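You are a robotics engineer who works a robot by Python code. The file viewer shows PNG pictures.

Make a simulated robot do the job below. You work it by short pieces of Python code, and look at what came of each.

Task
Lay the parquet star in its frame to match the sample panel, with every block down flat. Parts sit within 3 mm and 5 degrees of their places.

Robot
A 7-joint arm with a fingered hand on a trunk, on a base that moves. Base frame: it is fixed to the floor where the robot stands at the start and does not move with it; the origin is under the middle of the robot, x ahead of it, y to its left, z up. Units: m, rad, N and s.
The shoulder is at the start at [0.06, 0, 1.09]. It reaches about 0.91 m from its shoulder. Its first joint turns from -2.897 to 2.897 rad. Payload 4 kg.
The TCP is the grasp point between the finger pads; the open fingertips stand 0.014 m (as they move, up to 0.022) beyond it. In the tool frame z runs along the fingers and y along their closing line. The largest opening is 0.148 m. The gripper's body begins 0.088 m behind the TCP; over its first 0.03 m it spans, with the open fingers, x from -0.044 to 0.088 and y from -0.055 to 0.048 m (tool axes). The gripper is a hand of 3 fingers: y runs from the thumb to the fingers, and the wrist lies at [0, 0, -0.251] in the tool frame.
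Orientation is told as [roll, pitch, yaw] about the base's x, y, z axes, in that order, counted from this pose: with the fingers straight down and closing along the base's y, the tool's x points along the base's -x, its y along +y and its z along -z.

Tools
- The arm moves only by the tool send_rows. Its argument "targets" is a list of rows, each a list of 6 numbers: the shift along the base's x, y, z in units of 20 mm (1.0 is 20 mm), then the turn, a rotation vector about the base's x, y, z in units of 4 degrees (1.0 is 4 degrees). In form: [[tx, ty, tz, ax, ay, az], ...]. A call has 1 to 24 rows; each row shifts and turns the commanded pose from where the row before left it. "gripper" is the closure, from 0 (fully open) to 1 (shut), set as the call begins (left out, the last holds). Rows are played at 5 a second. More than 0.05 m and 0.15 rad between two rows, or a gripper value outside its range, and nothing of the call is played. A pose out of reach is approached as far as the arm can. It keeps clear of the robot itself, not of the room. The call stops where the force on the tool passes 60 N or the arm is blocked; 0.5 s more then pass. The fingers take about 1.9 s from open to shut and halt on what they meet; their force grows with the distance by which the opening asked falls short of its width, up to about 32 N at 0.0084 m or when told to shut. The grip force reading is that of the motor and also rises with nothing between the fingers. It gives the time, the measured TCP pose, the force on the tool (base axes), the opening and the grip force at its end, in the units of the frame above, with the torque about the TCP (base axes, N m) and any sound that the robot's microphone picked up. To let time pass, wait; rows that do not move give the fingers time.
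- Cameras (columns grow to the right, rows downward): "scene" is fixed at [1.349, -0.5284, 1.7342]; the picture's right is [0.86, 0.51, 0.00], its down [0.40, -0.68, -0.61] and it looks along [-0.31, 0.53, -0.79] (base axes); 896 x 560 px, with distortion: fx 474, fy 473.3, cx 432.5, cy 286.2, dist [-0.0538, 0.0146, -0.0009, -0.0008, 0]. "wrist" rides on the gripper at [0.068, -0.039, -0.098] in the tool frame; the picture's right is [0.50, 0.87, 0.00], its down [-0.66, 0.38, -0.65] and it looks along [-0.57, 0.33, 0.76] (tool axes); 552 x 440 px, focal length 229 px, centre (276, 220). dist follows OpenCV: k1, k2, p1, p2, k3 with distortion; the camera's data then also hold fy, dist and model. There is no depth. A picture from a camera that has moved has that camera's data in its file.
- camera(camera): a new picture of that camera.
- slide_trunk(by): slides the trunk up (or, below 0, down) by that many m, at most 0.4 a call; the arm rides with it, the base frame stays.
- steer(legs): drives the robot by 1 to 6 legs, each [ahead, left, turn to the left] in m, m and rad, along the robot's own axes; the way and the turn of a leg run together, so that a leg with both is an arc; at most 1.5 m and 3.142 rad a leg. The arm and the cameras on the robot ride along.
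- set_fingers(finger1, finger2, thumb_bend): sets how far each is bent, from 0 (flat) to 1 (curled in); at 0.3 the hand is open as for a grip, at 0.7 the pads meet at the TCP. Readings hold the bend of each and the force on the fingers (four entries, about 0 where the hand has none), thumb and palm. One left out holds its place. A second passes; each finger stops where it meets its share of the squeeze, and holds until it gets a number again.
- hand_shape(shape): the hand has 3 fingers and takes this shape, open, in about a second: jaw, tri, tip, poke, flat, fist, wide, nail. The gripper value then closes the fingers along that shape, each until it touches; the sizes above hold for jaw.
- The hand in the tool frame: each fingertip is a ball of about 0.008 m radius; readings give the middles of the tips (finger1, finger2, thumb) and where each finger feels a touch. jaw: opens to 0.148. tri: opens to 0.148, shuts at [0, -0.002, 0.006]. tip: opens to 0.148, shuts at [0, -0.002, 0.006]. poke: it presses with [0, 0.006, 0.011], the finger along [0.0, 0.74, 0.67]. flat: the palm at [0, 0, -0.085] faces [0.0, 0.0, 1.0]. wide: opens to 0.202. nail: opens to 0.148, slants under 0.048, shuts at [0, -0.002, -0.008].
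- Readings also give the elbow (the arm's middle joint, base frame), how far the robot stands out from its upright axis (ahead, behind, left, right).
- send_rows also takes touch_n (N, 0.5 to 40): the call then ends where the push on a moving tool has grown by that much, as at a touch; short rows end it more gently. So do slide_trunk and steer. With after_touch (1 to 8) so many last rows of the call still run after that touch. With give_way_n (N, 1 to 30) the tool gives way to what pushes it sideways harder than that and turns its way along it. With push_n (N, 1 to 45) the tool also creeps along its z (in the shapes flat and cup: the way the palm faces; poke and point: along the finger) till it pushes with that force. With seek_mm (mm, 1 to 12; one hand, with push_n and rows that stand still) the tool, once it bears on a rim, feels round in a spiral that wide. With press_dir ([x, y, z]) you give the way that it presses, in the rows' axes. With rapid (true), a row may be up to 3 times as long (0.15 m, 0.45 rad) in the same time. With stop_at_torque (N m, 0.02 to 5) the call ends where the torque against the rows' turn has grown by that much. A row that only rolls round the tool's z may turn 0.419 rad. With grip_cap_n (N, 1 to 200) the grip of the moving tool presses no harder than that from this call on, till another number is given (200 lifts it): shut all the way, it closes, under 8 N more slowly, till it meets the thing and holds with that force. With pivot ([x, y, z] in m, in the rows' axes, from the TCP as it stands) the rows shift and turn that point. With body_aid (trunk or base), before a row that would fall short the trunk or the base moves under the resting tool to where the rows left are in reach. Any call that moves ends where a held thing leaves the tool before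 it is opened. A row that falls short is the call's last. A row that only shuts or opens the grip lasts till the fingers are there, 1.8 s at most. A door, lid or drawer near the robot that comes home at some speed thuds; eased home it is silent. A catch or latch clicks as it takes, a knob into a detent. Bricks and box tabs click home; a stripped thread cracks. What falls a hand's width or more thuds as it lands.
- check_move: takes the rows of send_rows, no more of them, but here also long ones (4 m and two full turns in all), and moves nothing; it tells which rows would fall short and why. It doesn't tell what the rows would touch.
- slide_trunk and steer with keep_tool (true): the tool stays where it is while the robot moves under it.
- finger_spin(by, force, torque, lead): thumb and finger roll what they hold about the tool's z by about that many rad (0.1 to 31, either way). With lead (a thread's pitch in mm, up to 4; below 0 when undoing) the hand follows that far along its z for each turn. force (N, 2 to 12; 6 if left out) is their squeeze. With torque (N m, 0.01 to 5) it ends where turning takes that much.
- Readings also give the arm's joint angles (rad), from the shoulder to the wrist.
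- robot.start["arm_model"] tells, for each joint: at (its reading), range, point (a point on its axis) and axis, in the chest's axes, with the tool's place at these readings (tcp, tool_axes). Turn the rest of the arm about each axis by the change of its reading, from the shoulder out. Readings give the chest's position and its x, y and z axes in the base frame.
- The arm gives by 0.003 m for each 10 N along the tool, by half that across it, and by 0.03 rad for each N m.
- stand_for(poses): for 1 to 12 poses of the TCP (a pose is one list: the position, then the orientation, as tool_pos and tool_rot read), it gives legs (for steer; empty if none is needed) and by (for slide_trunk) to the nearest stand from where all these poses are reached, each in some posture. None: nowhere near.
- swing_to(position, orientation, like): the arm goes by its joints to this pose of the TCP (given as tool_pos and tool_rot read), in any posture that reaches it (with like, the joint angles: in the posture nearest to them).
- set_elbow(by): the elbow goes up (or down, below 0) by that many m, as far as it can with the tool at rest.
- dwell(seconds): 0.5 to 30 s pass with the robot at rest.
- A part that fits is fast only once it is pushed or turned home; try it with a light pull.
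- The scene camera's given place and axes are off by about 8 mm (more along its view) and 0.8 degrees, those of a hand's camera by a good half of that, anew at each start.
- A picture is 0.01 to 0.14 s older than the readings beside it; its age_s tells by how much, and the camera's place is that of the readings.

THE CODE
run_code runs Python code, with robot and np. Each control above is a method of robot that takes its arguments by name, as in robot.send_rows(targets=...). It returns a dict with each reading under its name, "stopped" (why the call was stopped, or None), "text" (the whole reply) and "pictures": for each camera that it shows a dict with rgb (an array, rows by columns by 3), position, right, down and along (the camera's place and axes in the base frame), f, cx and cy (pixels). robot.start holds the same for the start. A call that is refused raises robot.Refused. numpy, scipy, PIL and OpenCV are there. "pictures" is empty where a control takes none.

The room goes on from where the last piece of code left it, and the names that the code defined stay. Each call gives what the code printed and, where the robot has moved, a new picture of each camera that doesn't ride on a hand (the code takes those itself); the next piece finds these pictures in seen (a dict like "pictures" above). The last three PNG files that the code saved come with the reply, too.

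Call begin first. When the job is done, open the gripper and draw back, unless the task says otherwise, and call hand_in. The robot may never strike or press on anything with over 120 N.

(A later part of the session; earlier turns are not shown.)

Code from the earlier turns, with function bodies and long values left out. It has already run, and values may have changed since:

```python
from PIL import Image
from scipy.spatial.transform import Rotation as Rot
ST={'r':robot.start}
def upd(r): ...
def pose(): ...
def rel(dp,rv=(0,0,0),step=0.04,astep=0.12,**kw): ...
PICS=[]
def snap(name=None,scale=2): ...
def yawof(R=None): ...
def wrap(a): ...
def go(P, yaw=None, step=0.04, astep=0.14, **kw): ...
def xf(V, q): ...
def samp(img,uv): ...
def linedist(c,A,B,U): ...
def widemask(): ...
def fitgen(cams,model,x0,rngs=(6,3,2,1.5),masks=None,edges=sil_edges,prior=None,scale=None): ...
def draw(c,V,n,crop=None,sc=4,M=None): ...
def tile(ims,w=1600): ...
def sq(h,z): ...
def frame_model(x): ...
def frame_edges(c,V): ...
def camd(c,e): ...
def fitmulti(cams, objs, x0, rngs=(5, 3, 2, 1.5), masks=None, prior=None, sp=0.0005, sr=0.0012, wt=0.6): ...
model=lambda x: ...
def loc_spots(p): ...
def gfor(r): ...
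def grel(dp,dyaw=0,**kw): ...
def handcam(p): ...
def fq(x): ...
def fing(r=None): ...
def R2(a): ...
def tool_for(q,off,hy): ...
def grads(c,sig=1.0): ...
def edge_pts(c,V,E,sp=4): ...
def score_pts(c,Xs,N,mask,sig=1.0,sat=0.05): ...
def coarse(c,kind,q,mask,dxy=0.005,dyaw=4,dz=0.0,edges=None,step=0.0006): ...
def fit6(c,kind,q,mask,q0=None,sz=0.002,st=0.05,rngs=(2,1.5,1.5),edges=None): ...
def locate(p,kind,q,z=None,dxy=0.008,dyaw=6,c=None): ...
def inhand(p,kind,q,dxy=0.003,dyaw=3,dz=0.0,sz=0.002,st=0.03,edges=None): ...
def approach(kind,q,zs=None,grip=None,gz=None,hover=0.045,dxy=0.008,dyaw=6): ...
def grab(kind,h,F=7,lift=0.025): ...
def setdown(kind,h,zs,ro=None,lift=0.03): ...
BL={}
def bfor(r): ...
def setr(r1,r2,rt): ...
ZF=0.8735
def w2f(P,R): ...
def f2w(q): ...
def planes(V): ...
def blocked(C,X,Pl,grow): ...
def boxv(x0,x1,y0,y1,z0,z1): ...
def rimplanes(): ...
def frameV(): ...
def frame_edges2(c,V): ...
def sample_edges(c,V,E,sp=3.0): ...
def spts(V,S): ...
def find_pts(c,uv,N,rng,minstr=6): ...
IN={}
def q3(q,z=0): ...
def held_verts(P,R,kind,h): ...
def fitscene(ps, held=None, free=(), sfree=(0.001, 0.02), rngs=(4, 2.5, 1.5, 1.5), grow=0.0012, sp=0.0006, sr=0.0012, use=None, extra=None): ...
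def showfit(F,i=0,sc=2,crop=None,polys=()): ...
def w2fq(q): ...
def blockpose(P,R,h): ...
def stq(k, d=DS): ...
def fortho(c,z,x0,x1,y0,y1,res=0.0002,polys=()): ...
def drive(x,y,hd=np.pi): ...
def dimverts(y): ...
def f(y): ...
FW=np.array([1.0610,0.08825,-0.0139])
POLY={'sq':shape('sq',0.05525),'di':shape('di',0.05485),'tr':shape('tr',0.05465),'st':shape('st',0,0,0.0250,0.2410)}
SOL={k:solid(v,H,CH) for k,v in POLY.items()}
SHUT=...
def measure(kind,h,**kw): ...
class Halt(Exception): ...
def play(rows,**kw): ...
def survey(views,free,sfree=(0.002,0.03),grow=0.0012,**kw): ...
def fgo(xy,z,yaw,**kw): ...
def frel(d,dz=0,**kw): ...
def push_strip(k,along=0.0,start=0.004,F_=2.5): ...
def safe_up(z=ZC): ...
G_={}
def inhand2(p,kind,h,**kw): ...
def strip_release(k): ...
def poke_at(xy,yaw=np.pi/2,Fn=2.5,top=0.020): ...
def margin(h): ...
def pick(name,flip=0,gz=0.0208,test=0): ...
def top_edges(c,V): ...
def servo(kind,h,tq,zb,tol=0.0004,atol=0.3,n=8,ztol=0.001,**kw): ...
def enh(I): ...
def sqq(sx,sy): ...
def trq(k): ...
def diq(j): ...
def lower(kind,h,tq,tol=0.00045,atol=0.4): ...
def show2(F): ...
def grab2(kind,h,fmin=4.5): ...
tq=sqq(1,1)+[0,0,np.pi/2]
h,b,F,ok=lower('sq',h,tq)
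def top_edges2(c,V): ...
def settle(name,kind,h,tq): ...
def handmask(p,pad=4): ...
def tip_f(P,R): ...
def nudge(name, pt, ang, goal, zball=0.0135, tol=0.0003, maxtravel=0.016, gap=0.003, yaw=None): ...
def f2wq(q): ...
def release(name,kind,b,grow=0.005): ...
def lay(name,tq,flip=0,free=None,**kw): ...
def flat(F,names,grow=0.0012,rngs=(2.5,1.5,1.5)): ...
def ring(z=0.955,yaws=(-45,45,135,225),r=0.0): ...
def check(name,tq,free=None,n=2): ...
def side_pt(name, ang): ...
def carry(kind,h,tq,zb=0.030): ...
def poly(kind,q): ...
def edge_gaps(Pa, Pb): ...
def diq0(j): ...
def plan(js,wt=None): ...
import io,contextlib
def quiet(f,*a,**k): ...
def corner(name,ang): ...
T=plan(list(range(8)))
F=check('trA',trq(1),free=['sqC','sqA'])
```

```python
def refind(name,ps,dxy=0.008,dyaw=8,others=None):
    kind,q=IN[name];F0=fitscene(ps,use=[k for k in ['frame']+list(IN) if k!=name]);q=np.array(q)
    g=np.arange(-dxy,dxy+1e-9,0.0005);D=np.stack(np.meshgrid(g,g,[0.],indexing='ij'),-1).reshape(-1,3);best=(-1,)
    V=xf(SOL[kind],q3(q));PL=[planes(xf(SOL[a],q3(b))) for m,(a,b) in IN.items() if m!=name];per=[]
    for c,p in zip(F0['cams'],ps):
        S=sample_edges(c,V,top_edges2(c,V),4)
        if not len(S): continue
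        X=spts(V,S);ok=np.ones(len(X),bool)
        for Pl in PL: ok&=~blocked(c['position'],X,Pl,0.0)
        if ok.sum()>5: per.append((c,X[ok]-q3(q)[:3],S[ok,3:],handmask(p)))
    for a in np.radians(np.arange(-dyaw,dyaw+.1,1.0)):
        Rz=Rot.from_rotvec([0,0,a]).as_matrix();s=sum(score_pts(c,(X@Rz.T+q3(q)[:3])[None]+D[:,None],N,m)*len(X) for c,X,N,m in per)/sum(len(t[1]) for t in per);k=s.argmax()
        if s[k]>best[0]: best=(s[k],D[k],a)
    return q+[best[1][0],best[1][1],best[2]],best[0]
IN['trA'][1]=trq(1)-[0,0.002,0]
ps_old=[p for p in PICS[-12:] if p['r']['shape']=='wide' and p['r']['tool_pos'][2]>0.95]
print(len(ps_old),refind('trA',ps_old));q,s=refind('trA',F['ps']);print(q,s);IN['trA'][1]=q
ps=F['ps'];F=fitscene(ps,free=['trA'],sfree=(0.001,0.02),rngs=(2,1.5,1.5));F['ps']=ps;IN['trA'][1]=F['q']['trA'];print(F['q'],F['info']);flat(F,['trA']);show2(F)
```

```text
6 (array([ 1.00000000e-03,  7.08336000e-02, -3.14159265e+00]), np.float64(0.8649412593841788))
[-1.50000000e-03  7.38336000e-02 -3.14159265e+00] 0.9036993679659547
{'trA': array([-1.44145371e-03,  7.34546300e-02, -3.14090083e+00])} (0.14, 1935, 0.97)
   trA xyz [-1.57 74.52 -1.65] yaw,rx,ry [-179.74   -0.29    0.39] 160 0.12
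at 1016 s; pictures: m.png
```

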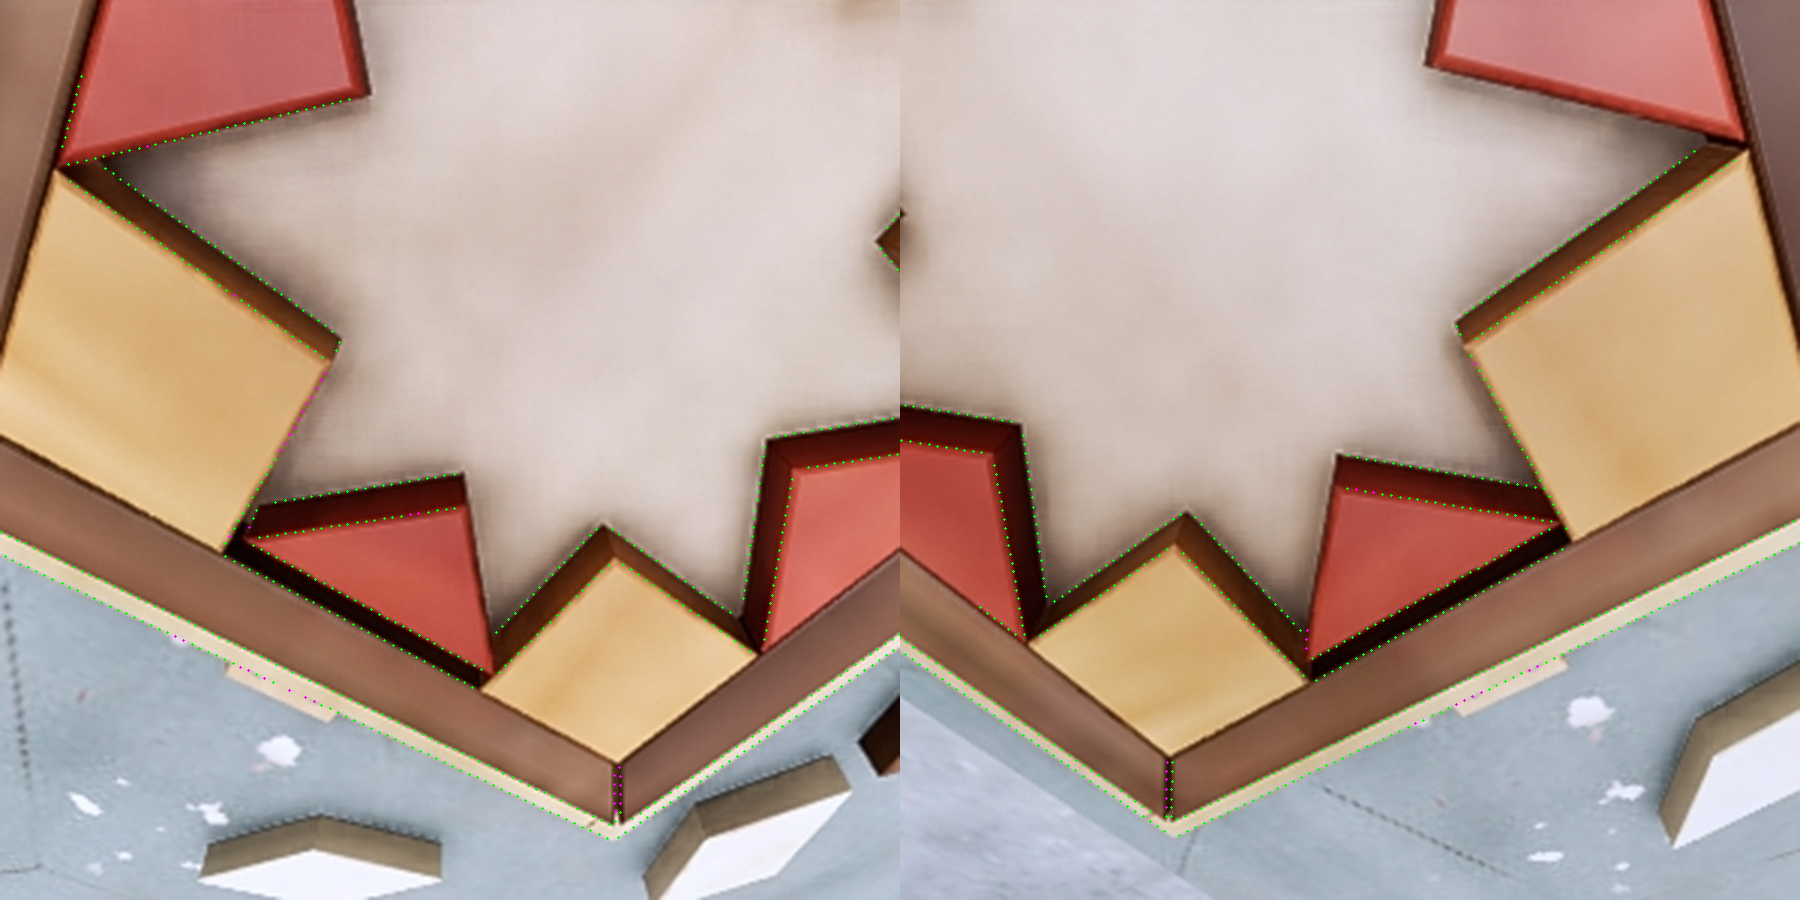

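```python
def nudge(name,pt,ang,goal,zball=0.0135,tol=0.0003,maxtravel=0.016,gap=0.003,yaw=None,fmax=0.8):
    u=np.array([np.cos(ang),np.sin(ang)]);yaw=ang-np.pi/2 if yaw is None else yaw
    if pose()[0][2]<ZF+0.05: safe_up(ZF+0.06)
    if ST['r']['shape']!='poke': upd(robot.hand_shape(shape='poke'))
    ball=np.array(pt)-u*(0.0085+gap);tip=np.array(ST['r']['fingertips'][2])
    fgo(ball-R2(yaw)@[-tip[0],tip[1]],0.06,yaw);fgo(ball-R2(yaw)@[-tip[0],tip[1]],0.040,yaw,step=0.007)
    F=fitscene([snap()]);t=tip_f(*F['tp'][0]);frel(ball-t[:2])
    r=rel([0,0,zball-t[2]],step=0.003,touch_n=2.0)
    if r['stopped']: snap('m.png');safe_up(ZF+0.06);raise Halt('finger landed on something')
    s0=np.array(IN[name][1][:2]);trav=0;moved=0
    while trav<maxtravel:
        F=fitscene([snap()],free=[name],sfree=(0.001,0.02),rngs=(3,2,1.5));IN[name][1]=F['q'][name];moved=(IN[name][1][:2]-s0)@u
        print('   nudge',round(trav*1e3,1),'moved',round(moved*1e3,2),np.round(IN[name][1]*[1e3,1e3,57.3],2),F['info'],ST['r']['force'],ST['r']['finger forces'][4])
        left=goal-moved
        if left<tol or ST['r']['finger forces'][4]>fmax: break
        st=min(0.0012,max(0.0004,left*0.6)) if (moved>0.0003 or trav>gap-0.0012) else 0.0012
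        frel(u*st);trav+=st
    G_['F']=F
    for k in range(3):
        try: frel(-u*(0.004 if k==0 else 0.0015),step=0.002)
        except Halt as e: print(e);continue
        if ST['r']['finger forces'][4]<0.15 and not ST['r'].get('touch'): break
    safe_up(ZF+0.07)
def own(F):
    o={}
    for m,r in zip(F['M'],F['rr']): o.setdefault(m[1],[]).append(r)
    return {k:(int((np.abs(np.concatenate(v))<0.6).sum()),round(float((np.abs(np.concatenate(v))<0.6).mean()),2)) for k,v in o.items()}
def check(name,tq,free=None,n=2):
    upd(robot.hand_shape(shape='wide'));q=IN[name][1];ps=[];w=f2w(q)
    bx,by,_=ST['r']['robot x, y, heading'];c0=np.arctan2(w[1]-by,w[0]-bx)-np.pi/2;y0=yawof()
    a=np.arctan2(q[1],q[0])-np.radians(30);ys=[c0+np.clip(wrap(a+d-c0),-2.8,2.8) for d in np.radians([-35,35] if IN[name][0]!='di' else [-65,65])]
    ys.sort(key=lambda y:abs((y-c0)-wrap(y0-c0)))
    for y in ys:
        t=f2w([q[0]*0.8,q[1]*0.8,0]);go([t[0],t[1],ZF+0.068],y);ps.append(snap())
    q1,s=refind(name,ps,dxy=0.007,dyaw=6);IN[name][1]=q1
    F=fitscene(ps,free=[name]+(free or []),sfree=(0.001,0.02),rngs=(2.5,1.5,1.5));F['ps']=ps
    for k,v in F['q'].items(): IN[k][1]=v
    d=IN[name][1]-tq;print('  =>',name,'off target',np.round(d[:2]*1e3,2),round(np.degrees(wrap(d[2])),2),'+-',np.round(F['sdq'][name][:2]*1e3,2),F['info'],'own',own(F).get(name),'score',round(s,2))
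    for k in free or []: print('    ',k,np.round(IN[k][1]*[1e3,1e3,57.296],2),own(F).get(k))
    flat(F,[name]);return F
quiet(nudge,'trA',side_pt('trA',np.radians(45)),np.radians(45),0.0017)
F=check('trA',trq(1))
quiet(nudge,'trA',corner('trA',np.radians(90)),np.radians(90),0.0799-IN['trA'][1][1])
F=check('trA',trq(1),free=['sqA','sqC']);show2(F)
```

```text
nudge 3.5 moved -0.09 [  -1.28   73.16 -180.54] (0.28, 788, 0.84) [-0.4, 0.1, -0.4] 0.0
   nudge 4.6 moved 0.87 [  -0.82   74.06 -180.58] (0.28, 793, 0.82) [0.7, 0.2, -0.5] 0.0
   nudge 5.1 moved 1.47 [  -0.28   74.37 -180.41] (0.29, 800, 0.81) [0.4, 0.9, 0.1] 0.1
  => trA off target [-0.43 -5.1 ] 0.38 +- [0.12 0.08] (0.14, 1904, 0.96) own (151, 0.96) score 0.9
   trA xyz [-0.51 75.77 -1.59] yaw,rx,ry [-1.7941e+02 -7.0000e-02  3.5000e-01] 160 0.1
   nudge 8.4 moved 2.34 [   1.5    77.07 -180.69] (0.22, 763, 0.96) [0.2, -0.7, 0.1] 0.1
   nudge 9.6 moved 2.65 [   1.4    77.38 -180.3 ] (0.21, 758, 0.94) [-1.0, -1.0, 0.6] 0.6
   nudge 10.8 moved 2.68 [   1.43   77.41 -180.16] (0.2, 752, 0.95) [0.0, -2.6, 0.5] 1.5
  => trA off target [-1.15  0.24] 0.06 +- [0.14 0.12] (0.13, 1761, 0.97) own (87, 0.98) score 0.84
     sqA [-68.46  68.17   0.14] (167, 0.99)
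     sqC [68.1  67.99 89.66] (161, 0.95)
   trA xyz [-1.19 80.46 -0.54] yaw,rx,ry [-1.7986e+02  1.7000e-01  1.4000e-01] 93 0.08
at 1053 s; pictures: scene, m.png
```

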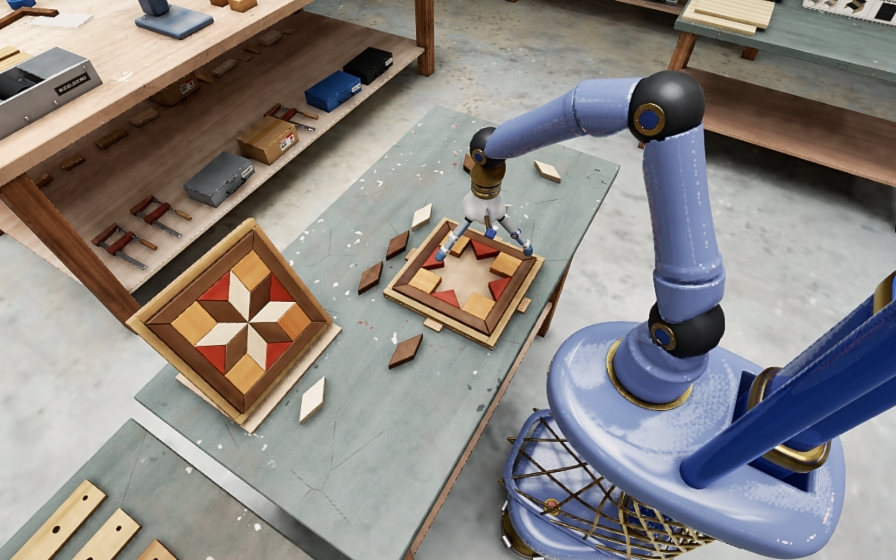

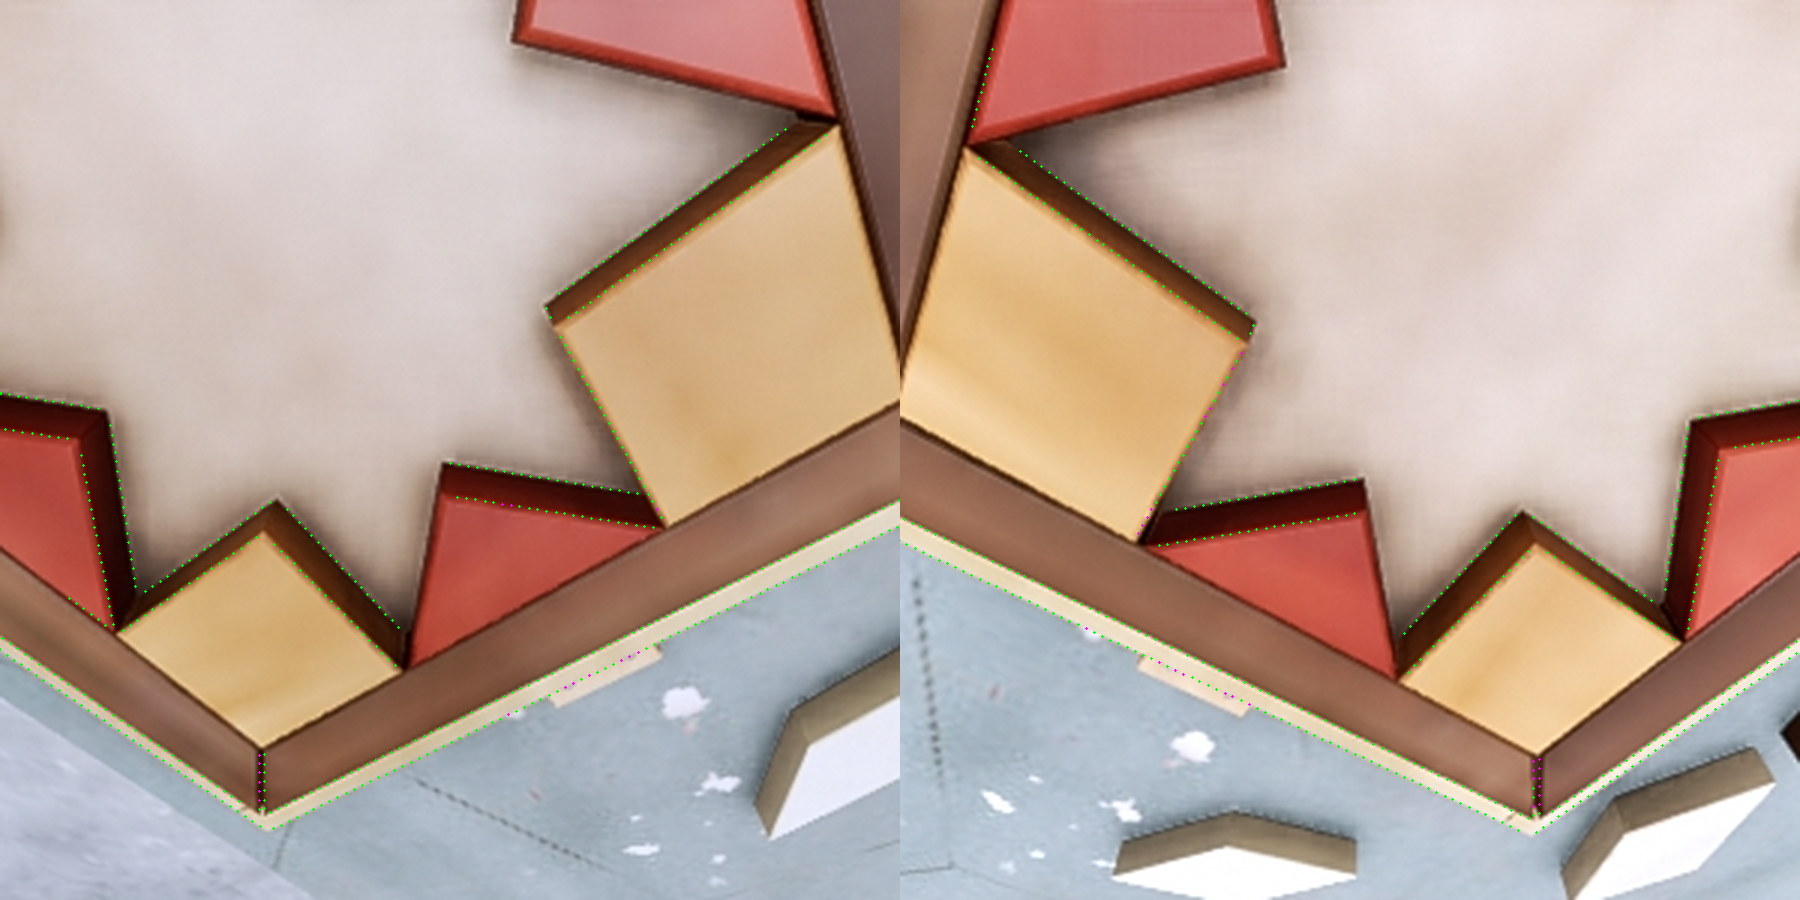

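```python
U=lambda d:np.array([np.cos(np.radians(d)),np.sin(np.radians(d))])
quiet(nudge,'trA',side_pt('trA',np.radians(45))+0.0085*(U(30)-U(45)),np.radians(30),0.0008,maxtravel=0.007)
F=check('trA',trq(1))
_setr=lambda r1,r2,rt: upd(robot.set_fingers(finger1=bfor(r1),finger2=bfor(r2),thumb_bend=bfor(rt)))
def setr(r1,r2,rt): G_['set']=(r1,r2,rt);return _setr(r1,r2,rt)
def release(name,kind,b,grow=0.005):
    t=np.array(ST['r']['fingertips']);rr=np.hypot(t[:,0],t[:,1])
    r1,r2,rt=G_['set']
    for k in range(6):
        d=0.0012 if ST['r']['finger forces'][4]>3 else 0.0007
        r1+=d;r2+=d;rt+=d;r=setr(r1,r2,rt);print('  ease',round(r1,4),r['finger forces'])
        if max(r['finger forces'])<0.35: break
    r=setr(max(r1,rr[0])+0.004,max(r2,rr[1])+0.004,max(rt,rr[2])+0.004)
    print('  released',r['finger forces'],r['force'],r.get('sound'))
    IN[name]=[kind,np.array([b[0],b[1],b[3]])];G_['rel']=snap();safe_up(ZF+0.07)
def near_yaw(a,xy,pref=None):
    bx,by,_=ST['r']['robot x, y, heading'];c0=np.arctan2(xy[1]-by,xy[0]-bx)-np.pi/2 if pref is None else pref
    return 0.0 if abs(wrap(a-c0))<=np.pi/2 else np.pi
go([1.10,0.0,0.99],np.radians(100));drive(1.545,-0.13)
T=plan(list(range(8)))
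go([1.02,-0.30,0.96],np.radians(100))
h=pick('dlD',flip=np.pi,test=2)
rel([0.06,0,0])
tq=T[5]+[0,0,near_yaw(T[5][2],FW)];print(np.degrees(tq[2]))
h=carry('di',h,tq);h,b,F,ok=lower('di',h,tq)
tile([showfit(F,sc=3,crop=(76,20,476,340)),G_['him']],1800).save('m.png')
```

```text
nudge 3.5 moved -0.13 [  -1.09   79.71 -180.54] (0.25, 696, 0.87) [0.6, 0.4, 0.0] 0.1
   nudge 4.1 moved 0.11 [  -0.85   79.79 -180.63] (0.26, 692, 0.84) [-0.8, 0.3, 0.0] 0.6
   nudge 4.5 moved 1.61 [   0.45   80.54 -180.81] (0.24, 692, 0.88) [-0.2, 0.6, 0.1] 0.2
  => trA off target [1.4  0.25] 0.27 +- [0.14 0.11] (0.14, 1763, 0.96) own (87, 0.96) score 0.87
   trA xyz [ 1.31 80.53 -0.7 ] yaw,rx,ry [-1.7971e+02 -8.0000e-02  2.6000e-01] 94 0.09
base [1.5503, -0.1308, 3.134]
  slot 0 dev [ 0.04 -0.09] 0.44 gaps [1.6 0.9 0.7 0.8 1.4 0.8 1.4 1.3]
  slot 1 dev [ 0.13 -0.05] -0.16 gaps [1.3 1.1 0.6 1.  0.8 1.4 1.4 1.5]
  slot 2 dev [-0.47  1.65] -0.07 gaps [1.2 1.4 1.4 1.8 1.5 1.4 1.5 1.9]
  slot 3 dev [-0.48  0.4 ] 0.31 gaps [1.3 1.1 1.5 1.3 1.9 1.5 1.4 1.4]
  slot 4 dev [-0.63 -0.1 ] 0.29 gaps [1.3 1.1 1.  0.8 1.4 1.4 1.3 1. ]
  slot 5 dev [-0.34 -0.01] -0.02 gaps [1.1 1.1 0.8 1.  1.  1.3 1.4 1.4]
  slot 6 dev [ 0.1  -0.77] -0.06 gaps [1.2 1.1 1.2 1.4 1.4 1.4 1.4 1.7]
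  slot 7 dev [ 0.97 -0.56] 0.32 gaps [1.4 1.  1.2 1.4 1.3 1.4 1.7 1.4]
found xyz [ 944.75 -326.78    1.9 ] yaw,rx,ry [100.13] (0.14, 164, 0.81, 0.78)
  pre xyz [ -2.28  -3.24 -21.47] yaw,rx,ry [ 0.23  0.12 -0.05] (0.14, 182, 0.83, 0.76)
  pre xyz [  0.16  -1.96 -20.1 ] yaw,rx,ry [ 0.2   0.15 -0.11] (0.14, 174, 0.8, 0.75)
  pre xyz [  0.27  -1.83 -20.16] yaw,rx,ry [ 0.18  0.15 -0.1 ] (0.17, 173, 0.79, 0.76)
  grip 0.026 0.026 [0.0, 0.0, 0.0, 0.0, 0.1, 0.1]
  shut xyz [  0.87   1.85 -20.72] yaw,rx,ry [-0.2   1.29 -0.77] (0.13, 150, 0.97, 0.72)
  lifted xyz [ -0.37   1.42 -29.63] yaw,rx,ry [0.32 2.07 0.17] (0.22, 120, 0.79, 0.47) [0.0, 0.0, 0.0, 0.0, 0.1, 0.0]
  after wait xyz [  0.66   2.2  -32.72] yaw,rx,ry [-0.5   1.79 -0.14] (0.1, 161, 0.89, 0.71)
  margin -1000.0
Traceback (most recent call last):
  File "code79", line 23, in <module>
    h=pick('dlD',flip=np.pi,test=2)
  File "code59", line 14, in pick
    if not ok or margin(h)<0.0015: tile(ims).save('m.png');raise Halt('grip doubtful')
                                                           ^^^^^^^^^^^^^^^^^^^^^^^^^^^
Halt: grip doubtful
at 1090 s; pictures: scene, m.png
```

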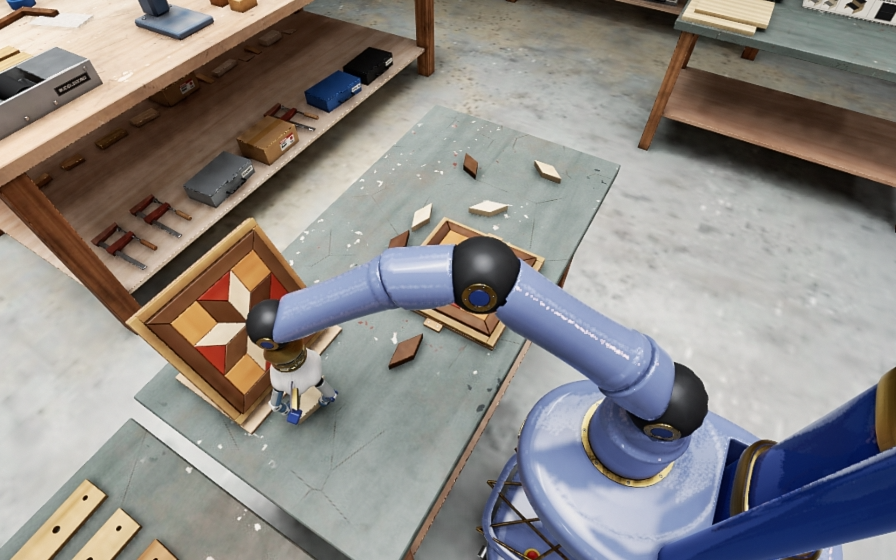

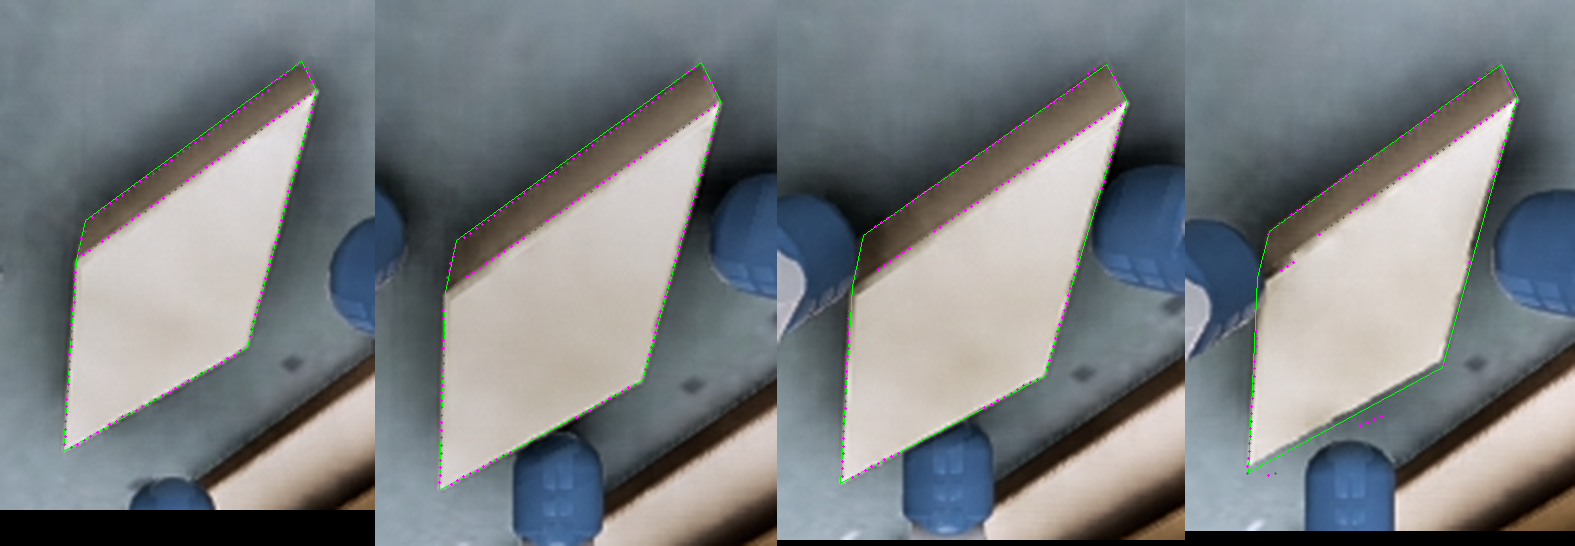

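```python
import inspect
print(np.round(np.array(POLY['di'])*1e3,1))
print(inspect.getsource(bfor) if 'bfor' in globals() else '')
r=upd(robot.hand_shape(shape='tri'));print(r['bend'],r['fingertips'],r['tool_pos'])
r=rel([0,0,0.008],gripper=gfor(0.039));print(r['bend'],r['fingertips'],r['tool_pos'])
p=snap()
q=[0.941,-0.327,BL['dlD'][1][2]+np.pi]
x,info,im=locate(p,'di',q,0.8615,0.008,6);print(np.round(x,4),info)
Image.fromarray(p['rgb']).resize((1104,880)).save('w.png');im.save('m.png')
```

```text
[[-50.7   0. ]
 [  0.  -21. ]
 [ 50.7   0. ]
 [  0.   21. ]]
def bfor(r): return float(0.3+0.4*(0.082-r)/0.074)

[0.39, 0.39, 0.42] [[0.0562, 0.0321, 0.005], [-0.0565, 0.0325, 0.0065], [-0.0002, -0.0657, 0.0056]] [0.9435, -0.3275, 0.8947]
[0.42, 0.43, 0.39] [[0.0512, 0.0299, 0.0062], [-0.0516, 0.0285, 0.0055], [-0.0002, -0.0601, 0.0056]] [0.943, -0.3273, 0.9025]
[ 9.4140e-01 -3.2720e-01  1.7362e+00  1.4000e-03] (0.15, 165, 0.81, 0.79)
at 1092 s; pictures: scene, w.png, m.png
```

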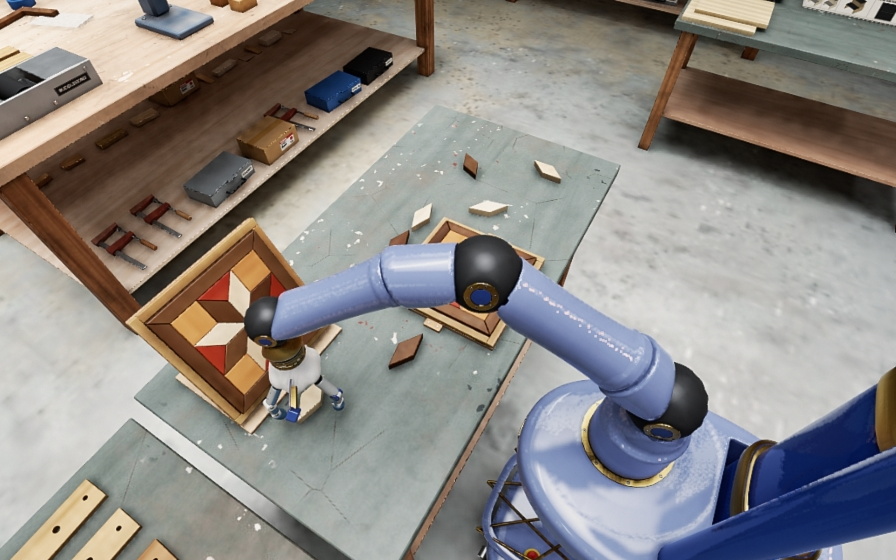

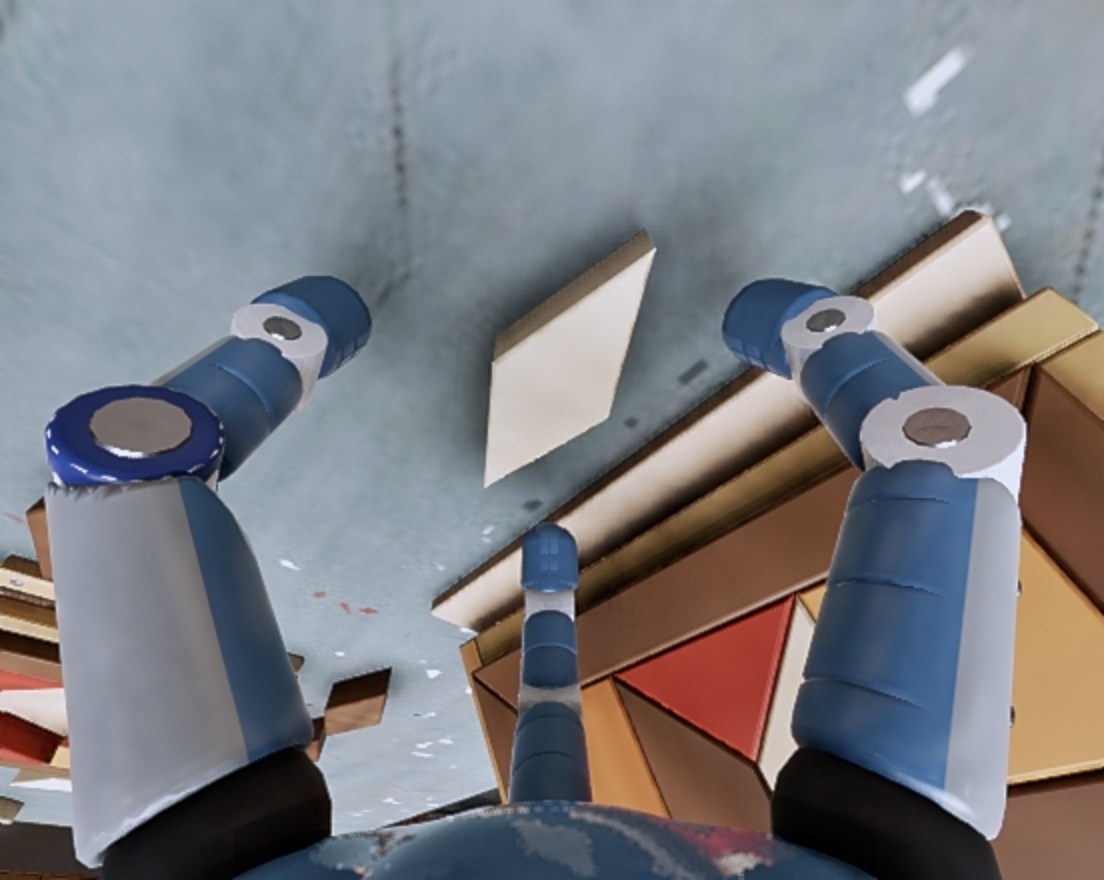

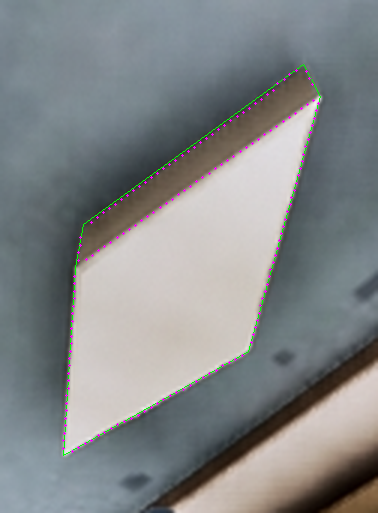

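```python
BL['dlD']=('di',[x[0],x[1],wrap(x[2]-np.pi)],0.8615)
def rr_(): t=np.array(ST['r']['fingertips']);return np.round(np.hypot(t[:,0],t[:,1])*1e3,1)
r=rel([0,0,0.012],gripper=gfor(0.039));print(rr_(),r['finger forces'],r['tool_pos'])
upd(robot.dwell(seconds=0.5));print(rr_())
for x_ in (0.031,0.028,0.026,0.030,0.034):
    r=setr(x_,x_,x_);print(x_,rr_(),r['bend'],r['finger forces'],r['stopped'])
print(r['text'])
```

```text
[38.3 38.3 41.9] [0.0, 0.1, 0.0, 0.0, 0.0, 0.0] [0.9423, -0.3287, 0.9154]
[38.5 39.1 39.4]
0.031 [35.5 35.4 32.8] [0.55, 0.55, 0.56] [0.1, 0.1, 0.0, 0.0, 0.0, 0.0] None
0.028 [33.2 33.7 29.3] [0.56, 0.56, 0.59] [0.1, 0.0, 0.0, 0.1, 0.1, 0.0] None
0.026 [32.2 31.8 27. ] [0.57, 0.57, 0.6] [0.0, 0.0, 0.0, 0.0, 0.1, 0.0] None
0.03 [30.2 30.1 30.1] [0.58, 0.58, 0.58] [0.0, 0.0, 0.0, 0.1, 0.0, 0.0] None
0.034 [36.5 35.  35.8] [0.55, 0.55, 0.54] [0.0, 0.0, 0.0, 0.1, 0.1, 0.1] None
clock: 1099.9
tool_pos: [0.9425, -0.3287, 0.9153]
tool_rot: [0.002, -0.004, 1.742]
force: [-0.7, -0.5, 1.4]
mean force: [0.19, 0.1, -0.1]
moment: [0.01, -0.01, 0.01]
gripper_width: 0.047
grip_force: 0.2
shape: fingers
bend: [0.55, 0.55, 0.54]
finger forces: [0.0, 0.0, 0.0, 0.1, 0.1, 0.1]
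fingertips: [[0.0317, 0.0181, 0.0063], [-0.0299, 0.0181, 0.0062], [0.0004, -0.0358, 0.0054]]
joint angles: [-0.175, 0.876, 0.328, 1.204, -0.284, 1.103, 0.347]
elbow: [1.2119, -0.1865, 1.2818]
trunk travel left (down, up): [-0.526, 0.064]
robot x, y, heading: [1.5503, -0.1304, 3.134]
stands out: [0.659, 0.309, 0.328, 0.314]
chest position: [1.5484, -0.1278, 1.0911]
chest axes: [[-1.0, 0.0022, -0.0001], [-0.0022, -1.0, -0.0001], [-0.0001, -0.0001, 1.0]]
at 1100 s; pictures: scene
```

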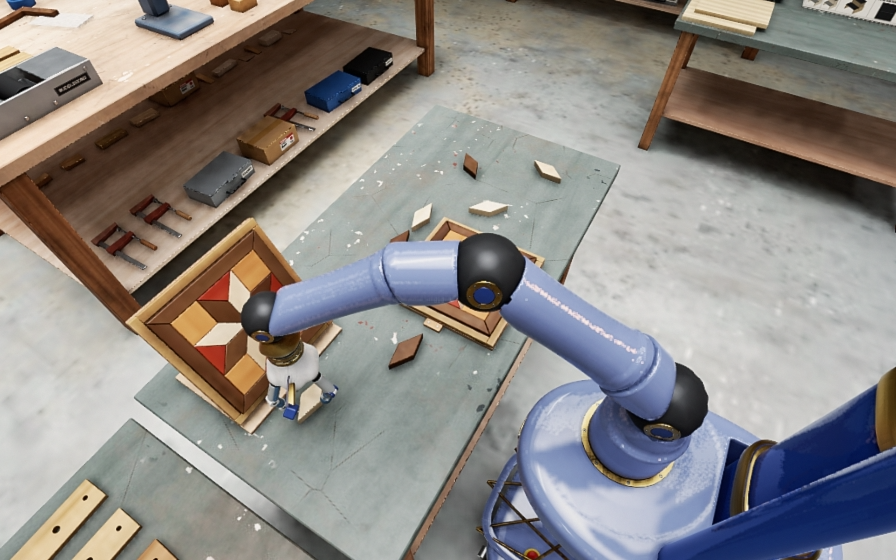

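```python
r=rel([0,0,0],gripper=gfor(0.039),grip_cap_n=12);upd(robot.dwell(seconds=0.5));print(rr_())
for x_ in (0.034,0.031,0.028,0.026,0.030,0.034):
    r=setr(x_,x_,x_);print(x_,rr_(),r['bend'],r['finger forces'],r['stopped'])
r=rel([0,0,0],gripper=gfor(0.039));print(rr_())
```

```text
[38.8 38.1 39.6]
0.034 [35.3 36.7 35.5] [0.55, 0.55, 0.54] [0.1, 0.0, 0.0, 0.1, 0.0, 0.0] None
0.031 [31.9 32.6 32. ] [0.57, 0.57, 0.56] [0.0, 0.0, 0.0, 0.0, 0.1, 0.0] None
0.028 [28.  29.1 28.7] [0.59, 0.59, 0.58] [0.0, 0.0, 0.0, 0.0, 0.1, 0.0] None
0.026 [26.5 26.8 25.9] [0.6, 0.6, 0.59] [0.0, 0.1, 0.0, 0.0, 0.0, 0.1] None
0.03 [29.9 30.3 29.7] [0.58, 0.58, 0.59] [0.1, 0.0, 0.0, 0.0, 0.0, 0.1] None
0.034 [36.1 35.2 36.2] [0.55, 0.55, 0.55] [0.0, 0.0, 0.1, 0.0, 0.0, 0.1] None
[38.6 39.6 39.2]
at 1107 s; pictures: scene
```

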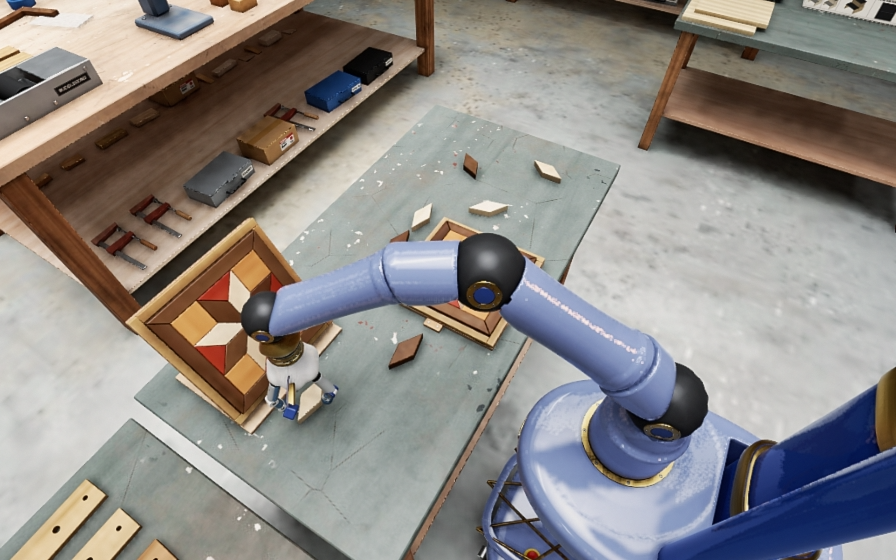

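```python
SHUT['di']=[(0.034,0.034),(0.031,0.031),(0.028,0.028)]
h=pick('dlD',flip=np.pi,test=2)
print(ST['r']['finger forces'],ST['r'].get('touch'))
p=snap();Image.fromarray(p['rgb']).resize((1104,880)).save('w.png')
```

```text
found xyz [ 940.38 -327.17    1.99] yaw,rx,ry [99.46] (0.13, 164, 0.82, 0.78)
  pre xyz [ -0.08  -1.91 -20.44] yaw,rx,ry [ 0.23  0.17 -0.12] (0.17, 174, 0.8, 0.75)
  grip 0.028 0.028 [4.2, 4.5, 0.0, 0.0, 6.5, 0.0]
  shut xyz [ -0.    -2.34 -20.7 ] yaw,rx,ry [ 0.33  1.37 -0.91] (0.11, 145, 0.99, 0.69)
  lifted xyz [ -0.15  -2.47 -20.72] yaw,rx,ry [ 0.38  1.03 -0.88] (0.08, 144, 0.99, 0.71) [4.2, 4.5, 0.0, 0.1, 6.6, 0.0]
  after wait xyz [ -0.14  -2.47 -20.74] yaw,rx,ry [ 0.36  1.01 -0.91] (0.08, 144, 0.99, 0.71)
  margin 2.9
[4.2, 4.5, 0.0, 0.0, 6.6, 0.0] [[0.0227, 0.0087, 0.0055], [-0.0229, 0.0085, 0.006], [-0.0003, -0.0241, 0.006]]
at 1116 s; pictures: scene, w.png
```

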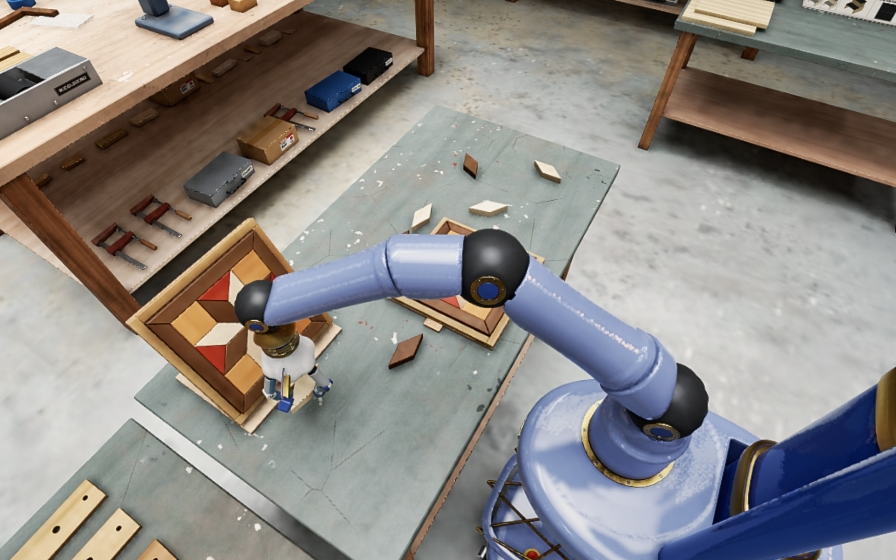

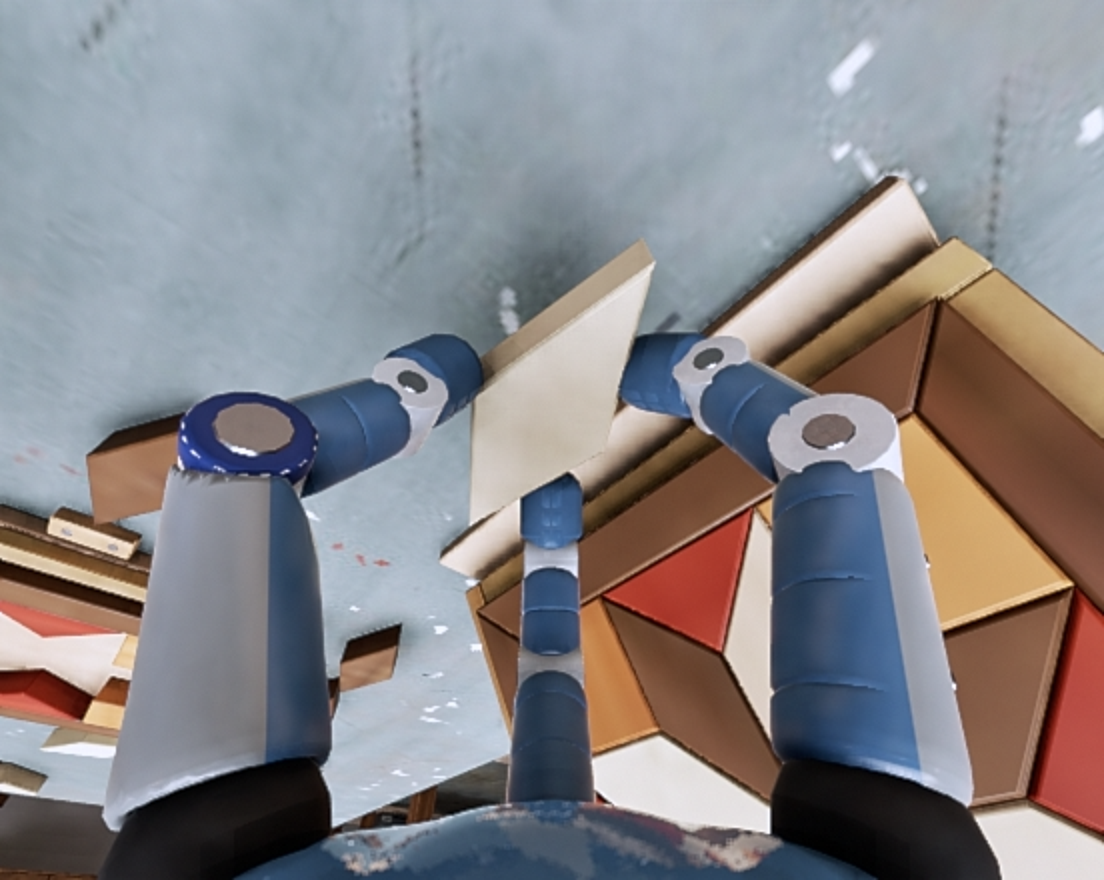

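```python
rel([0.05,0.0,0],step=0.02)
j=5;tq=T[j]+[0,0,0];tq[2]=T[j][2]-np.pi;G_['tq']=tq
print(np.round(tq*[1e3,1e3,57.296],2))
h=carry('di',h,tq,zb=0.03);h,b,F,ok=lower('di',h,tq);print(ok)
showfit(F,sc=3).save('m.png')
```

```text
[-20.14 -47.81  67.48]
  carried xyz [  0.07  -2.56 -20.36] yaw,rx,ry [ 0.55  1.55 -0.96] (0.16, 143, 0.85) 0.56 [0.487, 0.545, 0.171, 1.691, -0.119, 0.918, 0.145] [4.1, 4.5, 0.0, 0.0, 6.7, 0.1]
  z 29.5 err [-2.52 -1.9 ] yaw -0.01 tilt [1.6 1.3] (0.14, 654, 0.94) (0.12, 100, 0.92) F [-0.5, -0.5, -1.7]
  z 24.3 err [0.59 1.06] yaw 0.03 tilt [1.6 1.3] (0.14, 660, 0.93) (0.13, 99, 0.84) F [0.7, 0.1, -1.3]
  z 21.9 err [0.76 0.24] yaw 0.03 tilt [1.7 1.3] (0.14, 629, 0.95) (0.11, 99, 0.9) F [0.2, -0.8, -0.9]
  z 23.2 err [0.24 0.75] yaw 0.04 tilt [1.6 1.3] (0.16, 644, 0.93) (0.15, 99, 0.89) F [-0.2, 0.3, 0.3]
  z 23.1 err [-0.31 -0.36] yaw 0.02 tilt [1.6 1.3] (0.16, 628, 0.96) (0.15, 100, 0.87) F [0.4, 0.8, -0.8]
  z 23.1 err [-0.29 -0.35] yaw 0.01 tilt [1.6 1.3] (0.16, 627, 0.97) (0.15, 98, 0.89) F [0.4, 0.8, -0.8]
  z 16.5 err [-0.48 -0.23] yaw 0.03 tilt [1.7 1.2] (0.15, 619, 0.95) (0.13, 97, 0.88) F [0.5, 0.1, -0.9]
  z 16.7 err [-0.51 -0.24] yaw 0.03 tilt [1.7 1.2] (0.15, 616, 0.96) (0.13, 97, 0.89) F [-0.3, -0.4, -0.5]
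  z 16.5 err [ 0.6  -0.57] yaw -0.04 tilt [1.7 1.3] (0.18, 622, 0.94) (0.12, 97, 0.88) F [-0.7, 0.0, -0.7]
  z 17.2 err [0.06 0.36] yaw 0.02 tilt [1.7 1.2] (0.16, 614, 0.94) (0.14, 99, 0.88) F [-0.1, 0.3, -1.0]
True
at 1126 s; pictures: scene, m.png
```

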